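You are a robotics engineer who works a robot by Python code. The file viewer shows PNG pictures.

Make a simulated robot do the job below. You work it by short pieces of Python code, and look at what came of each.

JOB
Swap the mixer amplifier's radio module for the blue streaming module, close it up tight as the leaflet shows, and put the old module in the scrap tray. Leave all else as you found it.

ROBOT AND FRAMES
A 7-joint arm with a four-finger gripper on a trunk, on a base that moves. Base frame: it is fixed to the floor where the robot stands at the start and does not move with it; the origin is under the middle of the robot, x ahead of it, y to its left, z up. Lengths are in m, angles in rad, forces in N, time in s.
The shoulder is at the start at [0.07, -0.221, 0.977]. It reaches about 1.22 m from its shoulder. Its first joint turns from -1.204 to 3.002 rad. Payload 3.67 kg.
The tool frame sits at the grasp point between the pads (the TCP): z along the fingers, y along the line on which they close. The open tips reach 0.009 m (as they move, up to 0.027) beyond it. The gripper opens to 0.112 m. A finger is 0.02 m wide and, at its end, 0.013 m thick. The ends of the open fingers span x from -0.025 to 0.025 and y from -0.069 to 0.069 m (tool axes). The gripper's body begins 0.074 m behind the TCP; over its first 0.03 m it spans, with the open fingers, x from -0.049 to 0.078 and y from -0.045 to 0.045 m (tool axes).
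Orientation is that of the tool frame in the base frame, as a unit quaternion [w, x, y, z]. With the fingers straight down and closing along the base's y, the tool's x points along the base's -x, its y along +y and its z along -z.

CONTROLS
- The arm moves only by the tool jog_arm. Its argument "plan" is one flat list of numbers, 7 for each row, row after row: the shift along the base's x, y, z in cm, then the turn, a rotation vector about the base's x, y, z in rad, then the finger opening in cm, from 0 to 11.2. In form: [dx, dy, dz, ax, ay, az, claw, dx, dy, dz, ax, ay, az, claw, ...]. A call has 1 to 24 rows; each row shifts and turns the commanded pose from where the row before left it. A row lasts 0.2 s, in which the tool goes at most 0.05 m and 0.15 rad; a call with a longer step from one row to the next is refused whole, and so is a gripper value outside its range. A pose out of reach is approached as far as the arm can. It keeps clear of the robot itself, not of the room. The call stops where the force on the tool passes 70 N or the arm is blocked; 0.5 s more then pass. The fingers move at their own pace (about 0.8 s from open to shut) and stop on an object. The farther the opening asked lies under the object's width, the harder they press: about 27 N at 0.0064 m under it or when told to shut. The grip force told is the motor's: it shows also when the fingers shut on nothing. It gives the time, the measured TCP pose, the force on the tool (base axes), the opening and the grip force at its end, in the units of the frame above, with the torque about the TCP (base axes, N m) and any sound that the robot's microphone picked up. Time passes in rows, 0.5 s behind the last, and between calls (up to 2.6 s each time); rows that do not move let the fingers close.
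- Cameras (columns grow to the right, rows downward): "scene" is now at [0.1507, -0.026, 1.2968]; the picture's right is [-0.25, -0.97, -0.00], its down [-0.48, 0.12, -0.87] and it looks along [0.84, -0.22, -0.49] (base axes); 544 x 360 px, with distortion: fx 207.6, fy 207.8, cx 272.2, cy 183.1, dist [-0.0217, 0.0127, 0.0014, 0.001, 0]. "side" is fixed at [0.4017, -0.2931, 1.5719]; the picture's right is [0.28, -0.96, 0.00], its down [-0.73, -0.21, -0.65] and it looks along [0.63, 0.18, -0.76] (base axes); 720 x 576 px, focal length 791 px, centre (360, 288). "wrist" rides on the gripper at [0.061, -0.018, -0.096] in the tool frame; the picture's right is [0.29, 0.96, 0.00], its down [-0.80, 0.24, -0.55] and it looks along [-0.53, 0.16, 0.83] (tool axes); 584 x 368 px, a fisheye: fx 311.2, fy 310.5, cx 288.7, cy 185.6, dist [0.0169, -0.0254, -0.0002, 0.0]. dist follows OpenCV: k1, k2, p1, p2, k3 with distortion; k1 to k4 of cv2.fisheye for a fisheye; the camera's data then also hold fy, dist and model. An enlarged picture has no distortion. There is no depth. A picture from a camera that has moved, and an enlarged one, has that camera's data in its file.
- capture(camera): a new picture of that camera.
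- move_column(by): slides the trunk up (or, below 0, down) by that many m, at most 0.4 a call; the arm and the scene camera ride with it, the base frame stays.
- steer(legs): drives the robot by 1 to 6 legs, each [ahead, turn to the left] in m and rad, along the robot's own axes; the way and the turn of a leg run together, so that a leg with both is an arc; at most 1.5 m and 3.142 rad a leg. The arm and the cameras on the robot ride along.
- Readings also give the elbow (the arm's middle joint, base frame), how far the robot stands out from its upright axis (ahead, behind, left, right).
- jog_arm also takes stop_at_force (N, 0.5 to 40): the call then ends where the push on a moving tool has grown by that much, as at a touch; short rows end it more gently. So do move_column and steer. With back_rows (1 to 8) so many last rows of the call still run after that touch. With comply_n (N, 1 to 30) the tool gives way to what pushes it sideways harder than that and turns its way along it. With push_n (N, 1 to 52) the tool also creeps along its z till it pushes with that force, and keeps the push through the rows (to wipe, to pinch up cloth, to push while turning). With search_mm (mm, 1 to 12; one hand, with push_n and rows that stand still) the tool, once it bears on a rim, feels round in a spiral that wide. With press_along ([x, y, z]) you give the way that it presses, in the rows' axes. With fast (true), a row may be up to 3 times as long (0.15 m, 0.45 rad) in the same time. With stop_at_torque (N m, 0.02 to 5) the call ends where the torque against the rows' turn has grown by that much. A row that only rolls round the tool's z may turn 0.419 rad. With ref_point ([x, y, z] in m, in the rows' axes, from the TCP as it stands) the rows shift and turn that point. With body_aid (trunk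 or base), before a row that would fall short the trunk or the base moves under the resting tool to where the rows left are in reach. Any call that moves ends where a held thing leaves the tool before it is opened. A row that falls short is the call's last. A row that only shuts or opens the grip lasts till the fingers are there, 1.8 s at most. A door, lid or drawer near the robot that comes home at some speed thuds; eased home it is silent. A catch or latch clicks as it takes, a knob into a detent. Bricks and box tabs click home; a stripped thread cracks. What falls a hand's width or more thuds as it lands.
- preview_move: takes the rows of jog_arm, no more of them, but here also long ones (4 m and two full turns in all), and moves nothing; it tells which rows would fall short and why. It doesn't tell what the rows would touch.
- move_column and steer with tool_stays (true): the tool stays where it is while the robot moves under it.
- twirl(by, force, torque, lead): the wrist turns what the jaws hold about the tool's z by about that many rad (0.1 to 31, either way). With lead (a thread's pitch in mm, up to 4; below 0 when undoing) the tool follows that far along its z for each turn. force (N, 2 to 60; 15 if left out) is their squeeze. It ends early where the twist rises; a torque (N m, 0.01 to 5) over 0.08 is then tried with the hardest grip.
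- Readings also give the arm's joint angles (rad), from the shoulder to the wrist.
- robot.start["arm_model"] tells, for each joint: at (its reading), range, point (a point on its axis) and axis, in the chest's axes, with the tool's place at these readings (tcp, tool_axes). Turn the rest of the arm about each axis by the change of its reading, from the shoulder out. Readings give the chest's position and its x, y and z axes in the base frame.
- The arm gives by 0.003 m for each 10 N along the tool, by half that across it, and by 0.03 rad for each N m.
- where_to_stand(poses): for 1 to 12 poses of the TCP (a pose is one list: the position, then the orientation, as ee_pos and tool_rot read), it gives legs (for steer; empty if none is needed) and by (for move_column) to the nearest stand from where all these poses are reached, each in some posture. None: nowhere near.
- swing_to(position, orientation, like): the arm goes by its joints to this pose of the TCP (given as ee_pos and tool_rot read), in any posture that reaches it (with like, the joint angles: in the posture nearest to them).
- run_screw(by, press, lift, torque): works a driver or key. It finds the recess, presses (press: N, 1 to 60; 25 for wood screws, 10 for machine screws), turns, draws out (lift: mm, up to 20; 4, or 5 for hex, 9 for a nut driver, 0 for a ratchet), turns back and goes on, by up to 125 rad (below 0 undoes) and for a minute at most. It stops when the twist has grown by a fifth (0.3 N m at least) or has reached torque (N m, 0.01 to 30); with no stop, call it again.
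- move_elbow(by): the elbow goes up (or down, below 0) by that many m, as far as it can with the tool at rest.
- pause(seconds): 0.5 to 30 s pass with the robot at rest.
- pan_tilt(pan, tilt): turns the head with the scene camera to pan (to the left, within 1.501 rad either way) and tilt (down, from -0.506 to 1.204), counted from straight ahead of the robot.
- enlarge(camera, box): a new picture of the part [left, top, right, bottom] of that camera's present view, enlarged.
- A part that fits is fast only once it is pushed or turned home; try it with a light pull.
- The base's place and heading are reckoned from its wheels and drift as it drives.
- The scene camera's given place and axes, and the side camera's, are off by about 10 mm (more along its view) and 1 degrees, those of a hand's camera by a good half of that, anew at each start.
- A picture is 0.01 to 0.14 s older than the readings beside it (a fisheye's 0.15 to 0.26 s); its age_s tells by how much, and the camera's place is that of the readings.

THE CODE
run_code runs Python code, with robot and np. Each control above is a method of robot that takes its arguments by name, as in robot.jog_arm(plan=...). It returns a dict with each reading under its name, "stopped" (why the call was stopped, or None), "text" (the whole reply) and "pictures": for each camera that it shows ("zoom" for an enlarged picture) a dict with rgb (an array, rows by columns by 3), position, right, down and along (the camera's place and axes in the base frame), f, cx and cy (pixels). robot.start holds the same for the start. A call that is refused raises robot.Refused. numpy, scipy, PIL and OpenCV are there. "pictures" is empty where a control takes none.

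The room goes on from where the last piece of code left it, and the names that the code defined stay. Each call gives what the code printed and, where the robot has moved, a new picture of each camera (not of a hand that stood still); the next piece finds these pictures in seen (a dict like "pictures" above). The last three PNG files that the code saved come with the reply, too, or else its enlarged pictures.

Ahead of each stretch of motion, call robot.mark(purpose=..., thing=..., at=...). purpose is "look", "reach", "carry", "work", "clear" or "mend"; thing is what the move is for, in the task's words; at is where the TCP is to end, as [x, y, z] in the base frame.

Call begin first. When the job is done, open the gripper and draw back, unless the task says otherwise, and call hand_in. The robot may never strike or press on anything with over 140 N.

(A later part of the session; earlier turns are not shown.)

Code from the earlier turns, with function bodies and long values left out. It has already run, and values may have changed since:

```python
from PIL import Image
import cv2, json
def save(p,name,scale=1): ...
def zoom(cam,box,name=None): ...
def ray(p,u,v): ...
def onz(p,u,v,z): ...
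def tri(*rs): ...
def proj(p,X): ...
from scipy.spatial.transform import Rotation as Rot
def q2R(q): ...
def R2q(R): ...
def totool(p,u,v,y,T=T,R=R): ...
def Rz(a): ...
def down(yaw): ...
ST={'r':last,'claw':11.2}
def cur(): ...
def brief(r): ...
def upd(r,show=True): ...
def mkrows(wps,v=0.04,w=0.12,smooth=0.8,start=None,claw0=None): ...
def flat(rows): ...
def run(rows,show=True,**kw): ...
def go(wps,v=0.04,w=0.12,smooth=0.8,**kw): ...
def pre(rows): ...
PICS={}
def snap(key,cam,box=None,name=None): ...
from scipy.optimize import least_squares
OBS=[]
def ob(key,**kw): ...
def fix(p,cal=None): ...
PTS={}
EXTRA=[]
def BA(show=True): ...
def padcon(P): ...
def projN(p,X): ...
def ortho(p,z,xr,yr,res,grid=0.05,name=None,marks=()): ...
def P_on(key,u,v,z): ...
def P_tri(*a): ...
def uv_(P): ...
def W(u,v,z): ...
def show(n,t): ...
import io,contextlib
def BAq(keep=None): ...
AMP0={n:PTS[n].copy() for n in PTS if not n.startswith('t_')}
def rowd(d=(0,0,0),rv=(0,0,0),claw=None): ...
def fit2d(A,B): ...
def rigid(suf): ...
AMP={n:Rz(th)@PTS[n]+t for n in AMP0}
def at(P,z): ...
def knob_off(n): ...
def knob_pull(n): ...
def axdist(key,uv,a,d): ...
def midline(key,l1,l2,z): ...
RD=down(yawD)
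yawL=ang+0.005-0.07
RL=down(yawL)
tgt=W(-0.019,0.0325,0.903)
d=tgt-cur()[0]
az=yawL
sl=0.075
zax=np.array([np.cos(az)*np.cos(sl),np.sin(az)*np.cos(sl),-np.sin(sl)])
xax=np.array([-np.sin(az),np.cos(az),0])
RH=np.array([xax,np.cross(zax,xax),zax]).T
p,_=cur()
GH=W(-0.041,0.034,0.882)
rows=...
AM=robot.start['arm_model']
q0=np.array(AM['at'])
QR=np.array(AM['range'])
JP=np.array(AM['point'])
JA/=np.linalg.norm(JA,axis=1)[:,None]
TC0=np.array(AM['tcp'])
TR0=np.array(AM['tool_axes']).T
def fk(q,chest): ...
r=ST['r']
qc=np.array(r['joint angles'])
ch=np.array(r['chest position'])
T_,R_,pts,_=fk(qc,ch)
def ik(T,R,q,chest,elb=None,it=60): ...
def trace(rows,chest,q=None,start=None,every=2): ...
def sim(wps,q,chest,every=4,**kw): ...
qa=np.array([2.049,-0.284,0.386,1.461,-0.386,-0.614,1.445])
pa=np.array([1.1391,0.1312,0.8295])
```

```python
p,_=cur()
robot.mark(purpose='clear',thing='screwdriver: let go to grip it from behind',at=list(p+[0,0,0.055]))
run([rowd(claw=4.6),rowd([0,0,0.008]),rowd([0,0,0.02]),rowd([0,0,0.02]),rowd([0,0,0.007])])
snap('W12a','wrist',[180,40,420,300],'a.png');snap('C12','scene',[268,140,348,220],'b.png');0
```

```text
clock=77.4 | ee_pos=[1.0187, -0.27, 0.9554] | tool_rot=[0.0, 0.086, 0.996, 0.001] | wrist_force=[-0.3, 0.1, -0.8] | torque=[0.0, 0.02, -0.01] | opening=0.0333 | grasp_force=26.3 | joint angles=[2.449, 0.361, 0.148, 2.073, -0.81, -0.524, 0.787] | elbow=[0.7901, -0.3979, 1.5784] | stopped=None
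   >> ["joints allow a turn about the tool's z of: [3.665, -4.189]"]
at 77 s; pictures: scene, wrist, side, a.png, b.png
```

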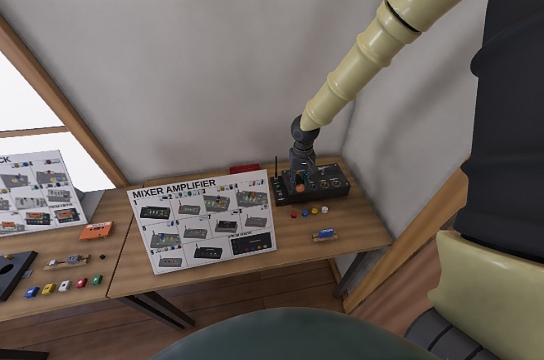

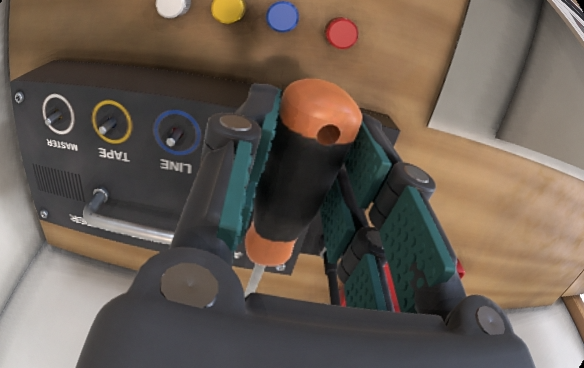

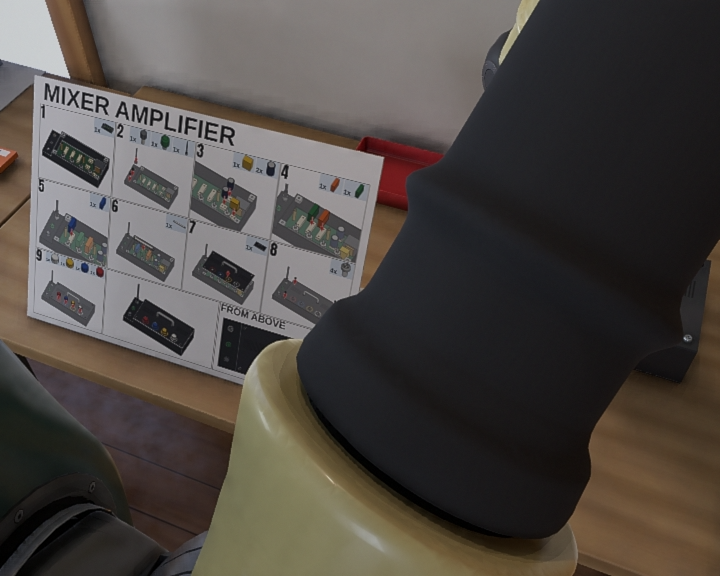

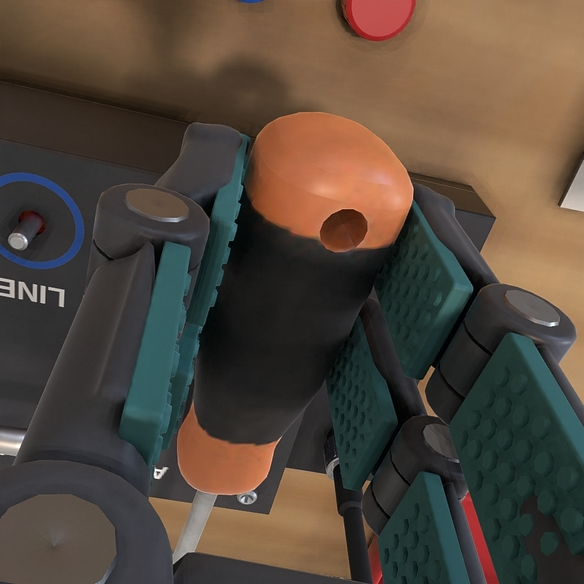

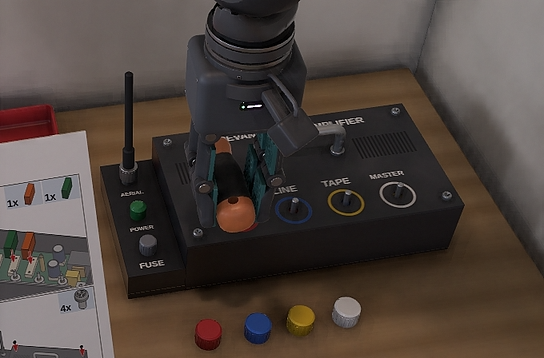

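```python
def rowd(d=(0,0,0),rv=(0,0,0),claw=None): return [d[0]*100,d[1]*100,d[2]*100,rv[0],rv[1],rv[2],claw]
def fill(rows):
    c=ST['claw'];out=[]
    for r_ in rows:
        r_=list(r_)
        if r_[6] is None: r_[6]=c
        c=r_[6];out.append(r_)
    return out
def run(rows,show=True,**kw):
    rows=fill(rows);r=None
    for i in range(0,len(rows),24):
        r=robot.jog_arm(plan=flat(rows[i:i+24]),**kw); ST['claw']=rows[i:i+24][-1][6]; upd(r,show)
        if r['stopped']: break
    return r
def pre(rows):
    t=robot.preview_move(plan=flat(fill(rows)[:24]))['text']; print(t); return t
tgt=W(-0.0195,0.033,0.903)
robot.mark(purpose='mend',thing='screwdriver: lay it on the lid again',at=list(at(tgt,0.898)))
go([(tgt,RL,0)],v=0.025)
r=run([rowd([0,0,-0.002])]*5,stop_at_force=3)
print(uv_(cur()[0]))
p,_=cur()
robot.mark(purpose='clear',thing='screwdriver: let go to grip it from behind',at=list(p+[0,0,0.055]))
run([rowd(claw=4.6),rowd([0,0,0.008]),rowd([0,0,0.02]),rowd([0,0,0.02]),rowd([0,0,0.007])])
snap('W12a','wrist',[180,40,420,300],'a.png');snap('C12','scene',[268,140,348,220],'b.png');0
```

```text
clock=78.6 | ee_pos=[1.0191, -0.2722, 0.9012] | tool_rot=[0.0, 0.086, 0.996, 0.001] | wrist_force=[-0.6, -0.1, -0.4] | torque=[0.0, 0.04, -0.03] | opening=0.0333 | grasp_force=26.5 | joint angles=[2.353, 0.326, 0.124, 2.054, -0.845, -0.429, 0.819] | elbow=[0.8247, -0.3854, 1.5487] | stopped=None
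   >> ["joints allow a turn about the tool's z of: [3.665, -4.189]"]
clock=79.8 | ee_pos=[1.0169, -0.2732, 0.8989] | tool_rot=[0.0, 0.086, 0.996, 0.001] | wrist_force=[0.2, -0.8, -0.5] | torque=[0.02, 0.03, -0.02] | opening=0.0333 | grasp_force=26.8 | joint angles=[2.351, 0.325, 0.122, 2.053, -0.843, -0.426, 0.817] | elbow=[0.8269, -0.3841, 1.5488] | stopped=stopped in row 3: the force on the tool changed by as much as was asked; the commanded pose now lies on the row's line, as far along as the tool got
   >> ["joints allow a turn about the tool's z of: [3.665, -4.189]", "stopped in row 3: the force on the tool changed by as much as was asked; the commanded pose now lies on the row's line, as far along as the tool got"]
[-0.0212  0.0311  0.8989]
clock=81.5 | ee_pos=[1.0197, -0.2738, 0.9528] | tool_rot=[0.0, 0.089, 0.996, 0.001] | wrist_force=[-0.1, 1.0, -1.1] | torque=[0.03, 0.05, 0.02] | opening=0.0463 | grasp_force=0.0 | joint angles=[2.449, 0.356, 0.14, 2.07, -0.792, -0.518, 0.777] | elbow=[0.7926, -0.4006, 1.5795] | stopped=None
   >> ["joints allow a turn about the tool's z of: [3.665, -4.189]"]
at 82 s; pictures: scene, wrist, side, a.png, b.png
```

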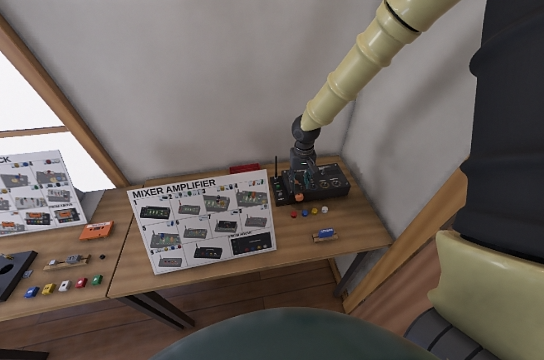

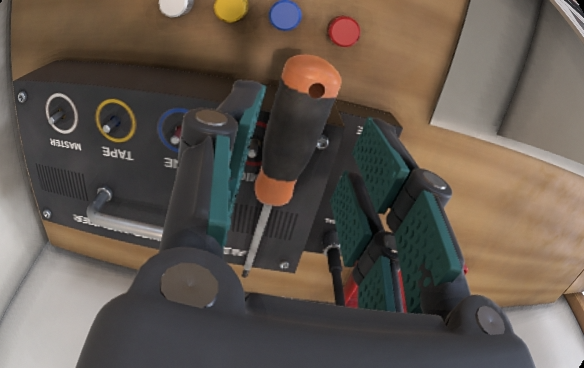

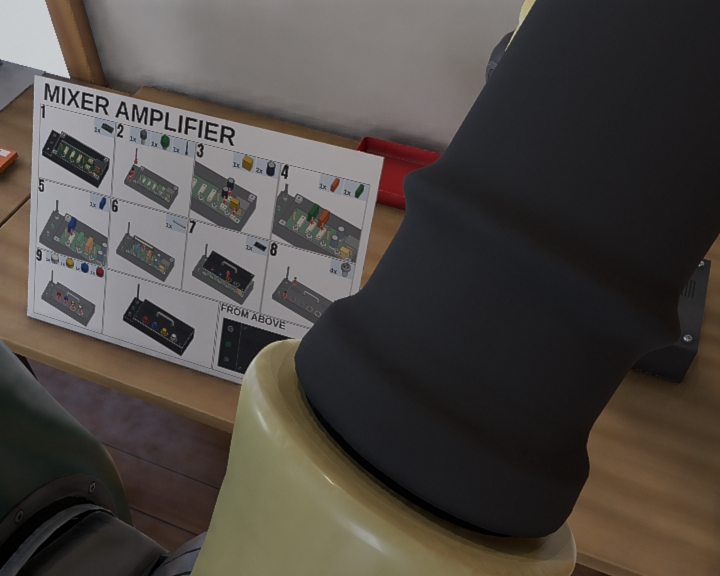

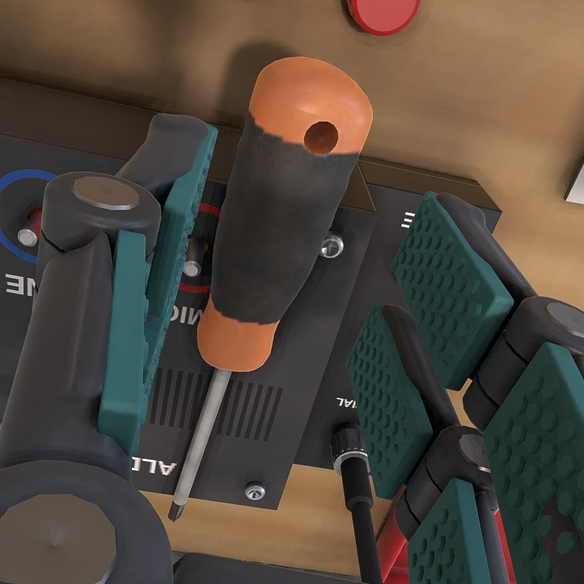

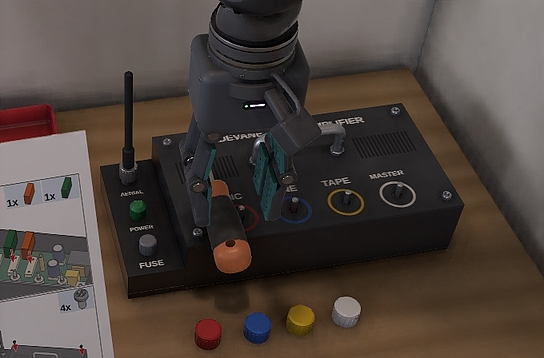

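```python
snap('W12b','wrist',[0,70,150,240],'a.png');snap('W12c','wrist',[220,220,310,300],'b.png');snap('C12b','scene',[275,175,325,220],'c.png');0
```

```text
at 82 s; pictures: a.png, b.png, c.png
```

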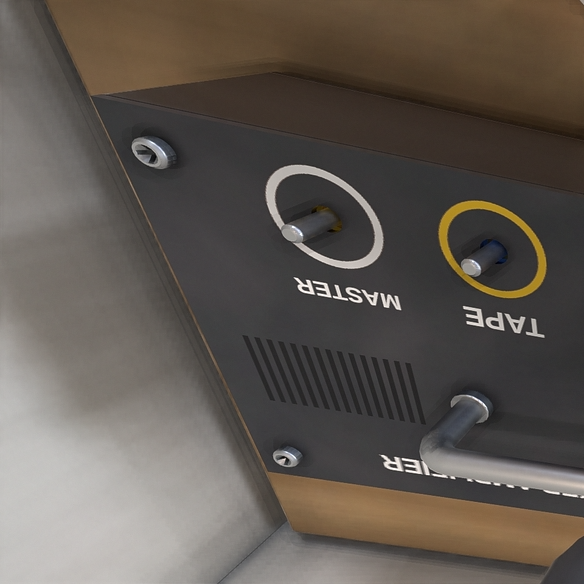

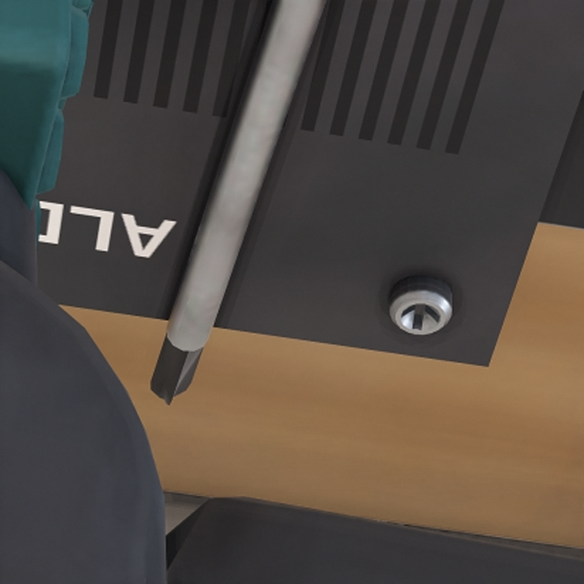

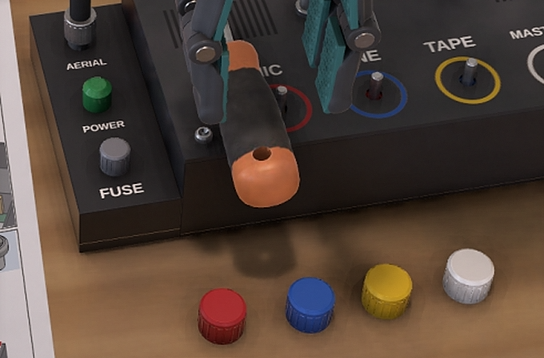

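```python
ob('W12a',sFL_b=(332,246));ob('W12b',sFR_b=(149,153),sBR_b=(286,458),lFR_b=(91,95),lBR_b=(268,472));ob('W12c',sBL_b=(421,315),lBL_b=(490,366),v2_b=(459,154))
ob('C12',sFL_b=(198,232),sBL_b=(167,141),sFR_b=(447,195),sBR_b=(396,110))
for n in ['sBL','lBL','v2']: PTS[n+'_b']=AMP[n].copy()
BAq()
ns=[n for n in PTS if n.endswith('_b')]
th,t=fit2d(np.array([PTS[n[:-2]] for n in ns]),np.array([PTS[n] for n in ns]));print(th,t)
AMP={n:Rz(th)@PTS[n]+t for n in AMP0}
print({n:uv_(AMP[n]) for n in ['sFL','sBL','sFR','sBR','lFL','red','blue','yel','white']})
show('hole',P_tri(('W12a',321,137),('C12b',262,154)))
SIL=[('W12a',(248,112),(359,153)),('W12a',(232,165),(338,205)),('W12a',(218,225),(316,255)),('W12a',(197,335),(272,348)),('W12a',(215,372),(232,372)),('W12c',(268,10),(322,20)),('W12c',(168,335),(210,345)),('C12b',(230,167),(294,152)),('C12b',(224,135),(285,128)),('C12b',(226,60),(256,55))]
def rr(x):
    a=W(-0.05,x[0],x[1]);b=W(0.14,x[2],x[3]);d=(b-a)/np.linalg.norm(b-a)
    return np.array([axdist(k,l,a,d)[1]+axdist(k,r_,a,d)[1] for k,l,r_ in SIL])*1000
s=least_squares(rr,[0.035,0.88,0.02,0.87]);x=s.x;print(x,s.fun)
a=W(-0.05,x[0],x[1]);b=W(0.14,x[2],x[3]);d=(b-a)/np.linalg.norm(b-a)
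print([(np.round(np.array(axdist(k,l,a,d))*1000,1).tolist(),np.round(np.array(axdist(k,r_,a,d))*1000,1).tolist()) for k,l,r_ in SIL])
print('tip',axdist('W12c',(169,404),a,d),'butt',axdist('W12a',(305,57),a,d),axdist('C12b',(270,190),a,d))
```

```text
big ZG2 t_B3 [-5.4662 -1.3026]
cost 54.48440487589172 574
wrist [-0.0054 -0.004   0.0039 -0.0043  0.0002 -0.0048] +- [0.002  0.0022 0.0023 0.0003 0.0007 0.0012]
scene [-0.0057 -0.0199 -0.0014 -0.0021  0.0051  0.0034] +- [0.0031 0.0034 0.0029 0.003  0.0029 0.0031]
side [ 0.0083  0.0044  0.0063 -0.0061  0.0053 -0.017 ] +- [0.0023 0.002  0.0025 0.0018 0.0024 0.0026]
blue [ 1.0363 -0.4021  0.8825] [0.0006 0.0005 0.0014]
blue_b [ 1.0444 -0.3509  0.8825] [0.0005 0.0005 0.0014]
dBL [ 1.1808 -0.2525  0.8299] [0.0018 0.0007 0.0024]
fuse [ 1.0558 -0.2642  0.8459] [0.0009 0.0006 0.0019]
lBL [ 1.1734 -0.3077  0.8626] [0.0009 0.0006 0.0015]
lBL_b [ 1.1812 -0.2559  0.8626] [0.0009 0.0006 0.0015]
lBR [ 1.1436 -0.5771  0.8626] [0.0011 0.001  0.0015]
lBR_b [ 1.1524 -0.5255  0.8626] [0.0011 0.0009 0.0015]
lFL [ 1.0227 -0.2913  0.8626] [0.0008 0.0006 0.0015]
lFR [ 0.994  -0.5606  0.8626] [0.0008 0.001  0.0015]
lFR_b [ 1.0027 -0.5095  0.8625] [0.0008 0.0008 0.0015]
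red [ 1.0421 -0.3505  0.8826] [0.0006 0.0005 0.0014]
red_b [ 1.0501 -0.2993  0.8826] [0.0006 0.0005 0.0014]
sBL [ 1.1592 -0.3191  0.8662] [0.0008 0.0006 0.0015]
sBL_b [ 1.167  -0.2674  0.8662] [0.0008 0.0006 0.0015]
sBR [ 1.1317 -0.5622  0.8662] [0.001  0.001  0.0015]
sBR_b [ 1.1404 -0.5105  0.8662] [0.001  0.0008 0.0015]
sFL [ 1.0348 -0.3053  0.8663] [0.0006 0.0005 0.0015]
sFL_b [ 1.0426 -0.254   0.8663] [0.0006 0.0005 0.0015]
sFR [ 1.0079 -0.5485  0.8663] [0.0008 0.0009 0.0015]
sFR_b [ 1.0166 -0.4974  0.8663] [0.0007 0.0008 0.0015]
t_g1 [ 0.0191 -0.0425 -0.1287] [0.0004 0.0023 0.0022]
t_g2 [-0.0192 -0.0425 -0.1287] [0.0004 0.0023 0.0022]
t_g3 [ 0.0191 -0.0435 -0.0871] [0.0004 0.0022 0.0022]
t_g4 [-0.0191 -0.0435 -0.0871] [0.0004 0.0022 0.0022]
v1 [ 1.1006 -0.3138  0.8626] [0.0007 0.0005 0.0015]
v1_b [ 1.1084 -0.2623  0.8626] [0.0007 0.0005 0.0015]
v2 [ 1.1303 -0.3168  0.8626] [0.0008 0.0005 0.0015]
v2_b [ 1.1382 -0.2652  0.8626] [0.0008 0.0006 0.0015]
v3 [ 1.124  -0.3746  0.8626] [0.0007 0.0005 0.0015]
v4 [ 1.0939 -0.3713  0.8627] [0.0006 0.0005 0.0015]
white [ 1.0248 -0.5063  0.8825] [0.0007 0.0007 0.0014]
white_b [ 1.0334 -0.4551  0.8825] [0.0007 0.0006 0.0014]
yel [ 1.0305 -0.454   0.8825] [0.0006 0.0006 0.0014]
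yel_b [ 1.0389 -0.4027  0.8825] [0.0006 0.0005 0.0014]

0.0036735480105059173 [0.0067 0.0474 0.    ]
{'sFL': array([0.0022, 0.0531, 0.8663]), 'sBL': array([0.1273, 0.0537, 0.8662]), 'sFR': array([ 0.0035, -0.1917,  0.8663]), 'sBR': array([ 0.128 , -0.1909,  0.8662]), 'lFL': array([-0.0115,  0.0655,  0.8626]), 'red': array([0.0147, 0.0089, 0.8826]), 'blue': array([ 0.0148, -0.043 ,  0.8825]), 'yel': array([ 0.0151, -0.0952,  0.8825]), 'white': array([ 0.0155, -0.1478,  0.8825])}
hole [ 0.9992 -0.2664  0.8938] [-0.0395  0.036   0.8938] [0.0009 0.0009]
[0.0347 0.8807 0.0174 0.8998] [ 0.2357 -0.2743 -0.1813  0.5307  0.0759 -0.4663  0.0708 -0.7977  1.0957 -0.2886]
[([13.7, -16.1], [14.2, 16.4]), ([28.7, -16.3], [29.7, 16.0]), ([47.0, -15.4], [46.0, 15.2]), ([84.9, -12.0], [80.7, 12.5]), ([96.6, -2.7], [94.5, 2.7]), ([106.6, -3.2], [105.6, 2.8]), ([156.3, -2.6], [155.8, 2.7]), ([14.7, 15.9], [16.3, -16.7]), ([34.4, 15.9], [31.6, -14.8]), ([81.2, 7.7], [80.6, -8.0])]
tip (np.float64(0.1671145867259638), np.float64(0.0001984088261590594)) butt (np.float64(-0.003926862884113907), np.float64(-0.005856468509637871)) (np.float64(-0.002734002227720409), np.float64(-0.0013257693869661573))
at 82 s; pictures: none, as the robot has not moved
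```

```python
def rr(x):
    a=W(-0.05,x[0],0.8808);b=W(0.14,x[1],0.8700);d=(b-a)/np.linalg.norm(b-a)
    return np.array([axdist(k,l,a,d)[1]+axdist(k,r_,a,d)[1] for k,l,r_ in SIL[:9]])*1000
s=least_squares(rr,[0.035,0.02]);x=s.x;print(x,s.fun)
a=W(-0.05,x[0],0.8808);b=W(0.14,x[1],0.87);d=(b-a)/np.linalg.norm(b-a)
print('tip',axdist('W12c',(169,404),a,d),'butt',axdist('W12a',(305,57),a,d),axdist('C12b',(270,190),a,d))
DA,DDIR=a,d
def level(az,sl):
    z=np.array([np.cos(az)*np.cos(sl),np.sin(az)*np.cos(sl),-np.sin(sl)]);x=np.array([-np.sin(az),np.cos(az),0]);return np.array([x,np.cross(z,x),z]).T
az=np.arctan2(d[1],d[0]);RH=level(az,0.07);print(az)
GH=a+d*0.009+[0,0,0.001];print(uv_(GH))
robot.mark(purpose='reach',thing='screwdriver: grip from behind',at=list(GH))
r=upd(robot.steer(legs=[[-0.11,0.0]]));print(r['robot x, y, heading'],r['chest position'])
p,Rn=cur();ch=np.array(r['chest position'])
def blend(Ra,Rb,f): return Ra@Rot.from_rotvec(f*Rot.from_matrix(Ra.T@Rb).as_rotvec()).as_matrix()
PRE=GH-RH[:,2]*0.05+[0,0,0.02];RPRE=level(az,0.16)
rows=mkrows([(np.array([0.935,-0.275,0.945]),blend(Rn,RPRE,0.6),5.6),(PRE,RPRE,5.6)],w=0.14)
print(len(rows));pre(rows);trace(rows,ch)
```

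```text
[0.034 0.022] [ 1.3747  0.7159  0.609   0.9548  0.3734 -0.3408 -0.3347 -1.5041 -1.9061]
tip (np.float64(0.2018256399937), np.float64(-4.417129313199671e-05)) butt (np.float64(-0.004139980239236732), np.float64(-0.005179867576588427)) (np.float64(-0.003169937189614301), np.float64(-0.00047882642279201734))
-0.17512294489314015
[-0.041   0.0334  0.8813]
clock=83.2 | ee_pos=[0.9114, -0.2747, 0.9534] | tool_rot=[0.0, 0.089, 0.996, 0.001] | wrist_force=[-0.2, 0.3, -0.2] | torque=[0.01, 0.04, -0.01] | opening=0.0463 | grasp_force=0.0 | joint angles=[2.449, 0.356, 0.14, 2.07, -0.792, -0.52, 0.777] | elbow=[0.6791, -0.399, 1.5786] | stopped=None
[0.2701, 0.0003, -0.003] [0.2709, 0.0001, 1.2267]
16
every row is in reach
1 [ 2.46  0.36  0.12  2.09 -0.8  -0.45  0.81] elb [ 0.68 -0.4   1.58] wr [ 0.9  -0.28  1.17] []
3 [ 2.49  0.33  0.03  2.16 -0.8  -0.15  0.96] elb [ 0.67 -0.39  1.59] wr [ 0.87 -0.3   1.17] []
5 [ 2.48  0.25 -0.07  2.23 -0.73  0.19  1.07] elb [ 0.68 -0.35  1.6 ] wr [ 0.83 -0.31  1.15] []
7 [ 2.44  0.19 -0.13  2.29 -0.57  0.52  1.1 ] elb [ 0.7  -0.33  1.59] wr [ 0.8  -0.32  1.12] []
9 [ 2.38  0.2  -0.12  2.34 -0.41  0.81  1.11] elb [ 0.72 -0.33  1.57] wr [ 0.77 -0.31  1.09] []
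11 [ 2.27  0.24 -0.06  2.36 -0.26  1.1   1.13] elb [ 0.75 -0.35  1.53] wr [ 0.75 -0.29  1.05] []
13 [ 2.14  0.29  0.04  2.34 -0.14  1.39  1.17] elb [ 0.78 -0.37  1.47] wr [ 0.74 -0.27  1.  ] []
15 [ 2.    0.33  0.17  2.3  -0.04  1.65  1.23] elb [ 0.8  -0.39  1.4 ] wr [ 0.73 -0.23  0.95] []
16 [ 1.97  0.34  0.2   2.28 -0.01  1.71  1.25] elb [ 0.81 -0.39  1.39] wr [ 0.73 -0.22  0.94] []
at 83 s; pictures: scene, wrist, side
```

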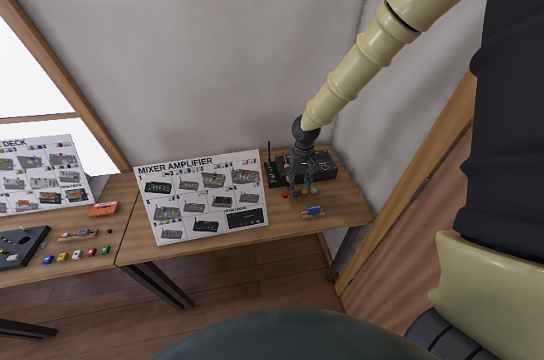

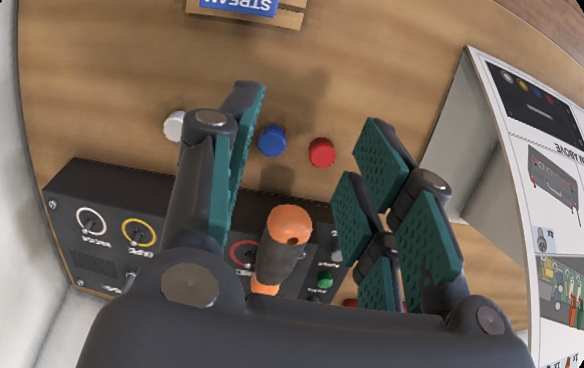

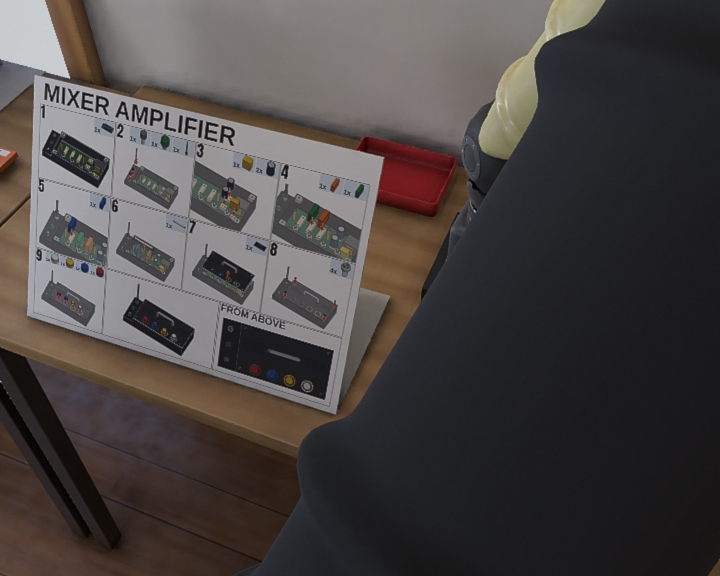

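```python
snap('W13a','wrist',[30,150,190,310]);snap('W13b','wrist',[230,120,370,300]);snap('C13','scene',[260,135,345,200])
run(rows)
snap('W14','wrist');snap('W14a','wrist',[190,40,400,260],'a.png');snap('C14','scene',[260,135,345,225],'b.png');save(PICS['W13b'],'c.png')
```

```text
clock=86.8 | ee_pos=[0.9471, -0.2582, 0.9051] | tool_rot=[0.496, 0.585, 0.489, 0.416] | wrist_force=[0.3, -0.2, 0.6] | torque=[0.01, -0.02, -0.02] | opening=0.0556 | grasp_force=0.1 | joint angles=[1.969, 0.349, 0.209, 2.279, -0.014, 1.709, 1.236] | elbow=[0.8068, -0.394, 1.3862] | stopped=None
   >> ["joints allow a turn about the tool's z of: [2.793, -5.061]"]
at 87 s; pictures: scene, wrist, side, a.png, b.png, c.png
```

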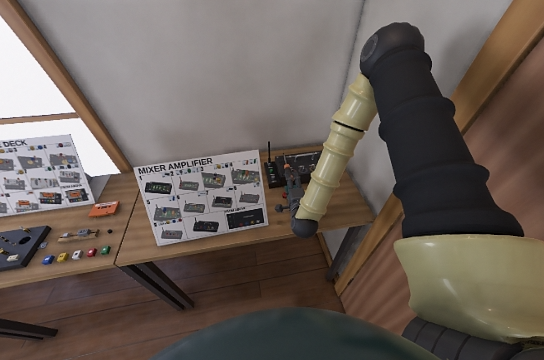

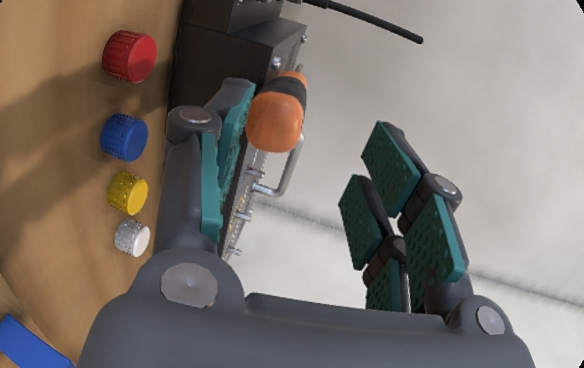

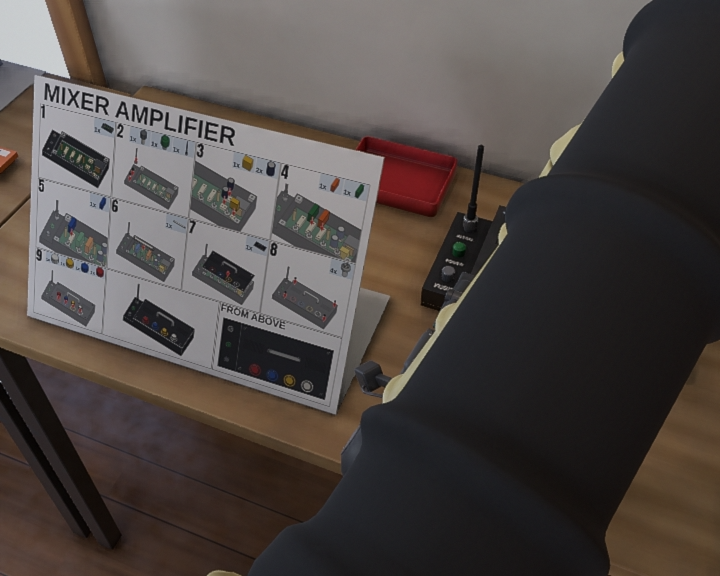

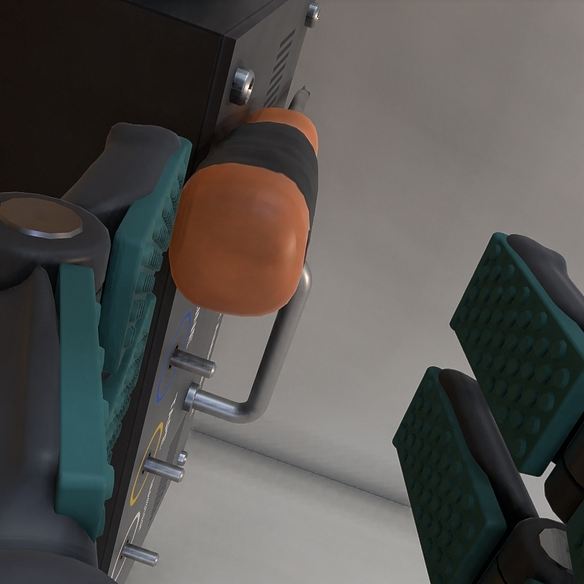

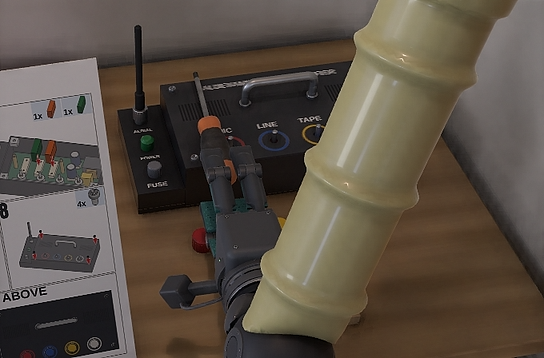

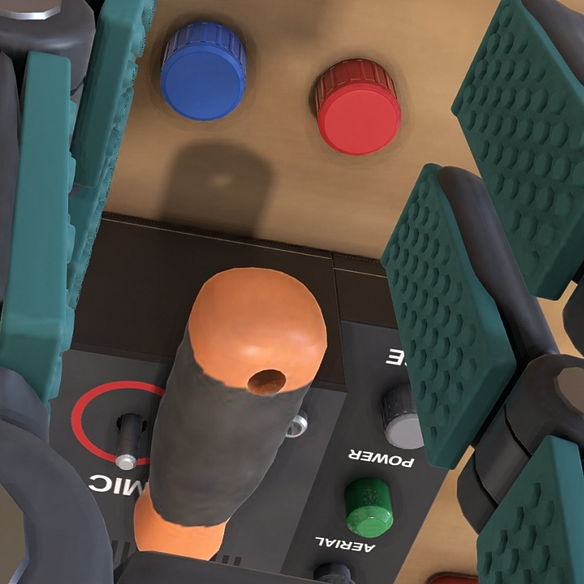

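```python
save(PICS['W13a'],'a.png');save(PICS['C13'],'b.png');snap('W14b','wrist',[235,15,325,165],'c.png');0
```

```text
at 87 s; pictures: a.png, b.png, c.png
```

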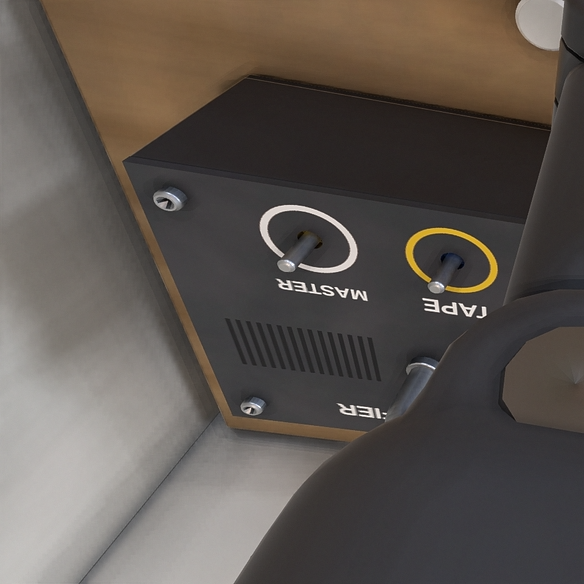

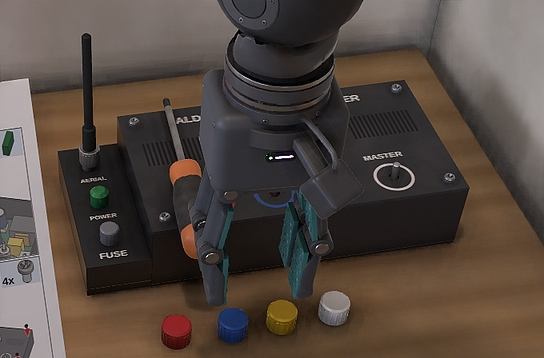

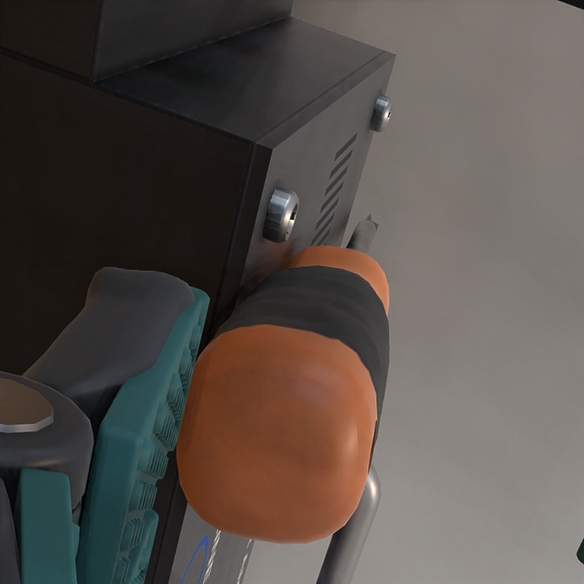

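```python
ob('W14b',sFL_c=(292,217),sBL_c=(388,115),lFL_c=(273,149),lBL_c=(396,54));ob('W14a',sBR_c=(185,458))
ob('W13a',sFR_c=(166,201),sBR_c=(250,408),lFR_c=(122,161),lBR_c=(232,415));ob('W13b',fuse_c=(404,432))
ob('C13',sFL_c=(166,215),sBL_c=(133,120),sFR_c=(450,176),sBR_c=(397,87),lBL_c=(116,117),lFR_c=(469,186),lBR_c=(403,80))
for k,n,uv in OBS:
    if n.endswith('_c'): PTS[n]=AMP[n[:-2]].copy()
EXTRA[:]=[padcon,rigid('_b'),rigid('_c')]
def BAq():
    b=io.StringIO()
    with contextlib.redirect_stdout(b): BA()
    for l in b.getvalue().split('\n'):
        if l[:4] in ('  bi','cost','wris','scen','side') : print(l)
def ampfrom(suf):
    ns=[n for n in PTS if n.endswith(suf)]
    th,t=fit2d(np.array([PTS[n[:-2]] for n in ns]),np.array([PTS[n] for n in ns]));print(th,t)
    A={n:Rz(th)@PTS[n]+t for n in AMP0}
    print({n:uv_(A[n]) for n in ['sFL','sBL','sFR','sBR','lFL','lFR']});return A
BAq();AMPb=ampfrom('_b');AMP=ampfrom('_c')
off=AMP['sFL']-AMPb['sFL']
PICS['W12a_']=dict(PICS['W12a'],position=PICS['W12a']['position']+off);PICS['W12c_']=dict(PICS['W12c'],position=PICS['W12c']['position']+off)
SIL=[('W12a_',(248,112),(359,153)),('W12a_',(232,165),(338,205)),('W12a_',(218,225),(316,255)),('W12a_',(197,335),(272,348)),('W12a_',(215,372),(232,372)),('W12c_',(268,10),(322,20)),('W12c_',(168,335),(210,345)),('W13b',(189,325),(325,352)),('W13b',(163,405),(290,430)),('W13b',(134,520),(223,545))]
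tipx,e=P_tri(('W12c_',169,404),('W14b',371,214),('C13',166,97));show('tip',(tipx,e))
# butt: centre of the orange cap's outline
for k,pts_ in [('W14b',[(177,440),(377,420),(262,325),(285,543)])]:
    print([np.round(np.array(axdist(k,u,DA+off,DDIR))*1000,1) for u in pts_])
show('butt',P_tri(('W14b',266,447),('W13b',256,305),('W12a_',309,78)))
def rr(x):
    a=W(-0.05,x[0],x[1]);d=(tipx-a)/np.linalg.norm(tipx-a)
    o=[axdist(k,l,a,d)[1]+axdist(k,r_,a,d)[1] for k,l,r_ in SIL]
    o+=[axdist('W14b',(177,440),a,d)[1]+axdist('W14b',(377,420),a,d)[1]]*3
    return np.array(o)*1000
s=least_squares(rr,[0.035,0.88]);print(s.x,s.fun)
DA=W(-0.05,*s.x);DDIR=(tipx-DA)/np.linalg.norm(tipx-DA);print(DDIR,np.linalg.norm(tipx-DA))
```

```text
big ZG2 t_B3 [-5.6588 -1.2896]
cost 70.53495537258051 674
wrist [-0.0051 -0.005   0.0028 -0.0043  0.0013 -0.007 ] +- [0.0018 0.002  0.002  0.0003 0.0006 0.0007]
scene [-0.0041 -0.0189 -0.0004 -0.0028  0.0045  0.0031] +- [0.0027 0.0031 0.0025 0.0028 0.0026 0.0028]
side [ 0.0088  0.004   0.0062 -0.0056  0.0042 -0.018 ] +- [0.0022 0.0019 0.0023 0.0018 0.0023 0.0025]
0.003909531496786354 [0.0064 0.0471 0.    ]
{'sFL': array([0.0018, 0.0531, 0.869 ]), 'sBL': array([0.1267, 0.0537, 0.869 ]), 'sFR': array([ 0.0032, -0.1913,  0.869 ]), 'sBR': array([ 0.1276, -0.1906,  0.8689]), 'lFL': array([-0.0118,  0.0658,  0.8653]), 'lFR': array([-0.0092, -0.2048,  0.8653])}
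0.0023322548398898714 [0.0103 0.0474 0.    ]
{'sFL': array([0.0054, 0.0522, 0.869 ]), 'sBL': array([0.1302, 0.0525, 0.869 ]), 'sFR': array([ 0.0064, -0.1923,  0.869 ]), 'sBR': array([ 0.1308, -0.1917,  0.8689]), 'lFL': array([-0.0082,  0.0649,  0.8653]), 'lFR': array([-0.006 , -0.2058,  0.8653])}
tip [ 1.1882 -0.304   0.8727] [0.1525 0.0197 0.8727] [0.0005 0.0004 0.0008]
[array([-14.2,  10.6]), array([ 20. , -16.7]), array([49.5,  8.5]), array([-27.5,  -8.1])]
butt [ 0.9922 -0.2699  0.8812] [-0.0462  0.0316  0.8812] [0.0014 0.0007 0.0012]
[0.0341 0.8843] [-0.7501 -1.1437 -0.9441  0.0792 -0.2467 -0.7444  0.3334  0.2359  1.5555  2.2663  0.1192  0.1192  0.1192]
[ 0.9817 -0.1817 -0.0571] 0.20332317062361382
at 87 s; pictures: none, as the robot has not moved
```

```python
az=np.arctan2(DDIR[1],DDIR[0]);RH=level(az,0.06)
GH=DA+DDIR*0.0105+[0,0,0.0005];print(uv_(GH))
robot.mark(purpose='reach',thing='screwdriver: grip from behind',at=list(GH))
rows=mkrows([(GH-DDIR*0.04+[0,0,0.002],RH,5.6),(GH-DDIR*0.004,RH,5.6)],v=0.015,w=0.06,smooth=0.4)
pre(rows);run(rows,stop_at_force=6)
snap('W15a','wrist',[200,40,420,260],'a.png');snap('C15','scene',[268,150,318,205],'b.png');0
```

```text
[-0.0395  0.0333  0.8842]
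every row is in reach
clock=89.5 | ee_pos=[0.9956, -0.2675, 0.8847] | tool_rot=[0.528, 0.559, 0.466, 0.439] | wrist_force=[-0.1, 1.1, 0.2] | torque=[0.01, -0.04, 0.01] | opening=0.0556 | grasp_force=0.1 | joint angles=[1.895, 0.335, 0.213, 2.135, -0.052, 1.735, 1.248] | elbow=[0.8215, -0.3863, 1.3511] | stopped=None
   >> ["joints allow a turn about the tool's z of: [2.618, -5.061]"]
at 90 s; pictures: scene, wrist, side, a.png, b.png
```

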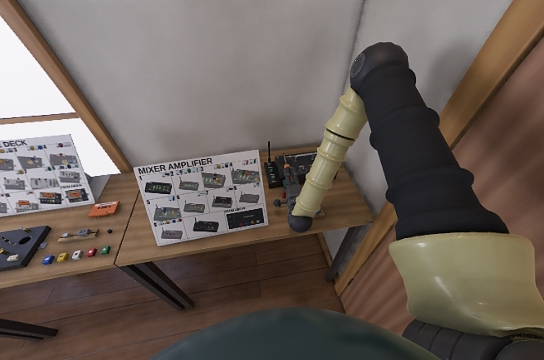

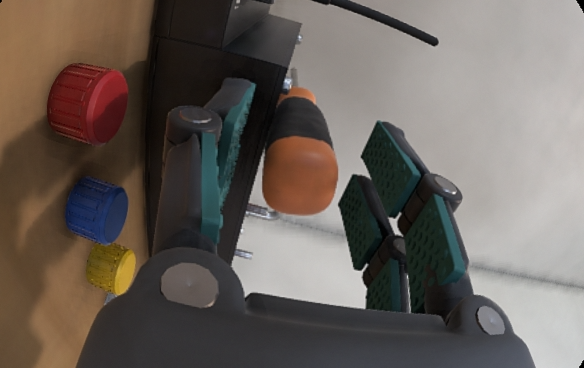

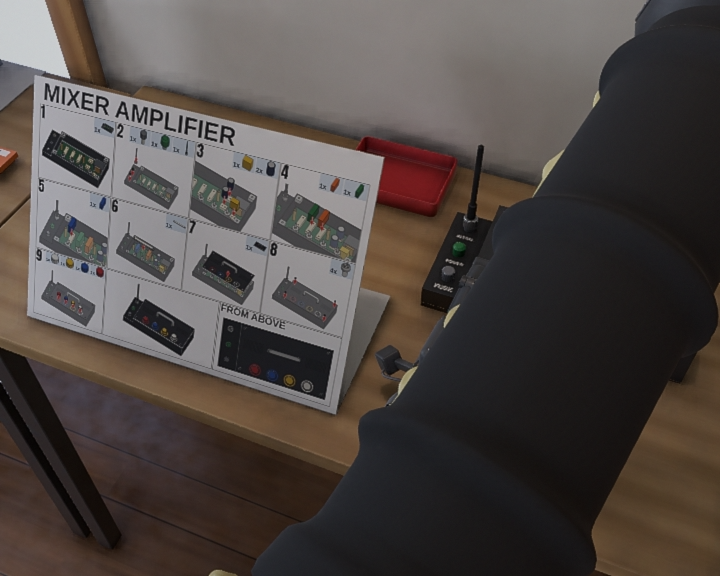

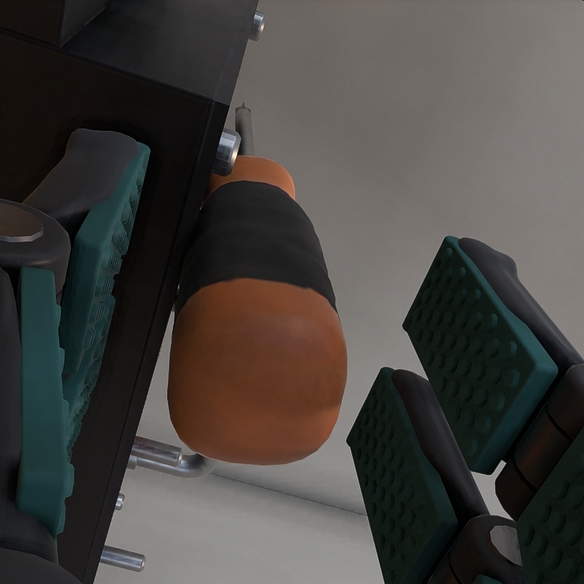

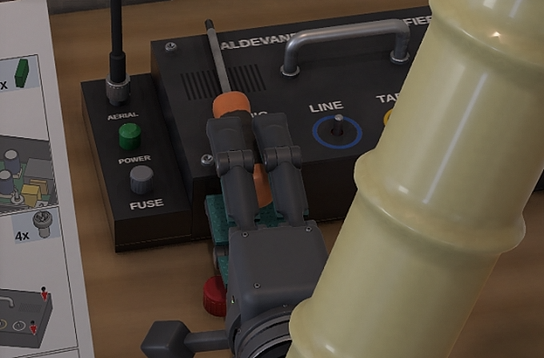

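```python
PROF=np.array([(0,0.008),(0.002,0.0125),(0.006,0.0155),(0.015,0.0166),(0.03,0.0168),(0.048,0.016),(0.064,0.0143),(0.078,0.012),(0.088,0.0128),(0.095,0.0122),(0.1,0.008),(0.1001,0.003),(0.196,0.003),(0.204,0.0005)])
def drv_rings(a,d,up,n=2.8):
    e1=up-(up@d)*d;e1/=np.linalg.norm(e1);e2=np.cross(d,e1);t=np.linspace(0,2*np.pi,48)
    c,s=np.cos(t),np.sin(t);rad=(np.abs(c)**n+np.abs(s)**n)**(-1/n)
    return [a+d*ss+r_*((rad if r_>0.004 else 1)*c)[:,None]*e1+r_*((rad if r_>0.004 else 1)*s)[:,None]*e2 for ss,r_ in PROF]
def overlay(key,curves,name,pts=(),scale=1):
    im=np.ascontiguousarray(PICS[key]['rgb']).copy()
    if scale!=1: im=cv2.resize(im,None,fx=scale,fy=scale,interpolation=cv2.INTER_CUBIC)
    for c in curves: cv2.polylines(im,[np.round(projN(PICS[key],c)*scale*16).astype(np.int32)],False,(0,255,0),1,cv2.LINE_AA,4)
    for p in pts: cv2.drawMarker(im,tuple(int(round(x*scale)) for x in projN(PICS[key],p)),(255,0,255),0,9,1)
    Image.fromarray(im).save(name)
rings=drv_rings(DA,DDIR,np.array([0,0,1.]))
overlay('W15a',rings,'a.png',[AMP['sFL'],AMP['sBL'],AMP['lFL']]);overlay('W13b',rings,'b.png');overlay('W12a_',rings,'c.png')
T,R=cur();print(R.T@(DA-T),R.T@(tipx-T))
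```

```text
[-0.0008 -0.0008 -0.0069] [-0.001  -0.0006  0.1964]
at 90 s; pictures: a.png, b.png, c.png
```

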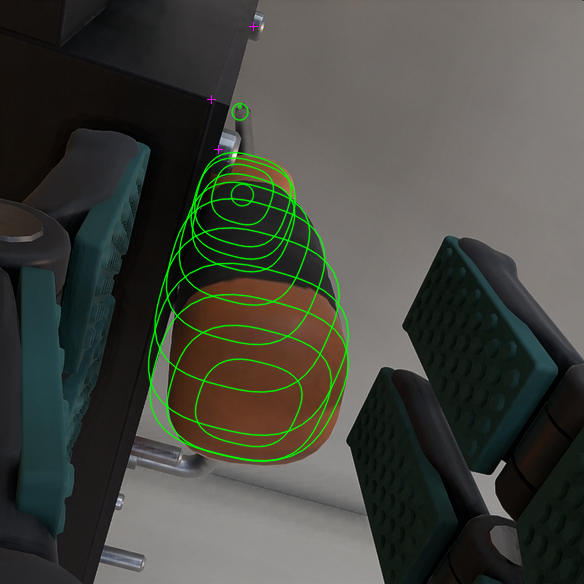

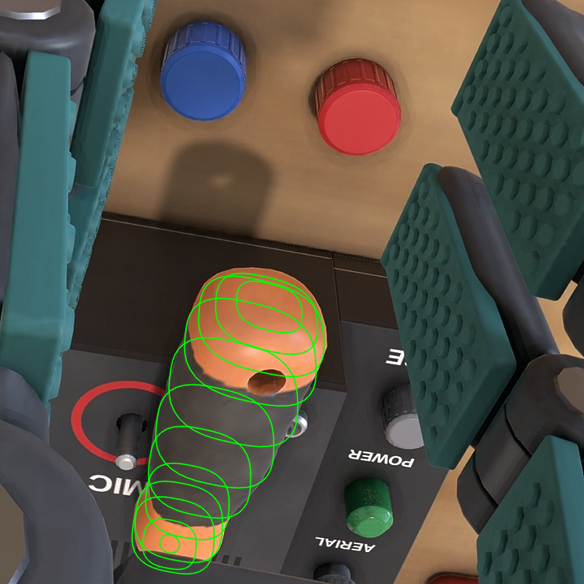

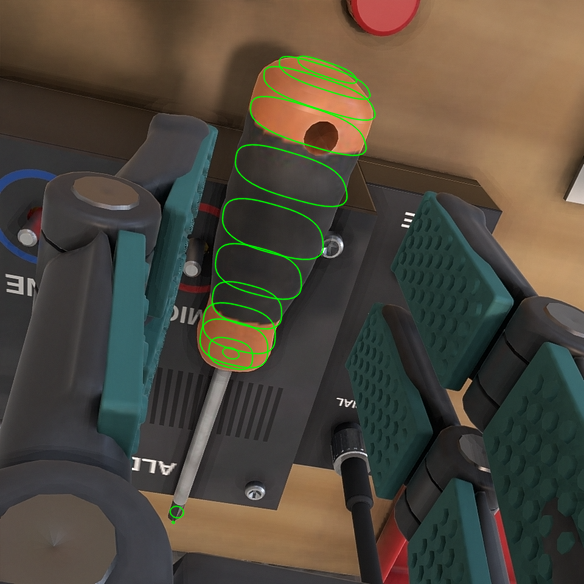

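```python
T,R=cur();d=R@np.array([-0.0008,0.001,0.003])
run([rowd(d,claw=4.4),rowd(claw=0)])
snap('W16a','wrist',[200,40,420,260],'a.png');snap('C16','scene',[268,150,318,205],'b.png');0
```

```text
clock=90.3 | ee_pos=[0.999, -0.2701, 0.8866] | tool_rot=[0.527, 0.56, 0.467, 0.438] | wrist_force=[-0.1, -0.6, 0.8] | torque=[0.01, 0.05, 0.01] | opening=0.0289 | grasp_force=26.8 | joint angles=[1.899, 0.339, 0.213, 2.133, -0.052, 1.724, 1.248] | elbow=[0.8176, -0.3883, 1.3502] | stopped=None
   >> ["joints allow a turn about the tool's z of: [2.618, -5.061]"]
at 90 s; pictures: scene, wrist, side, a.png, b.png
```

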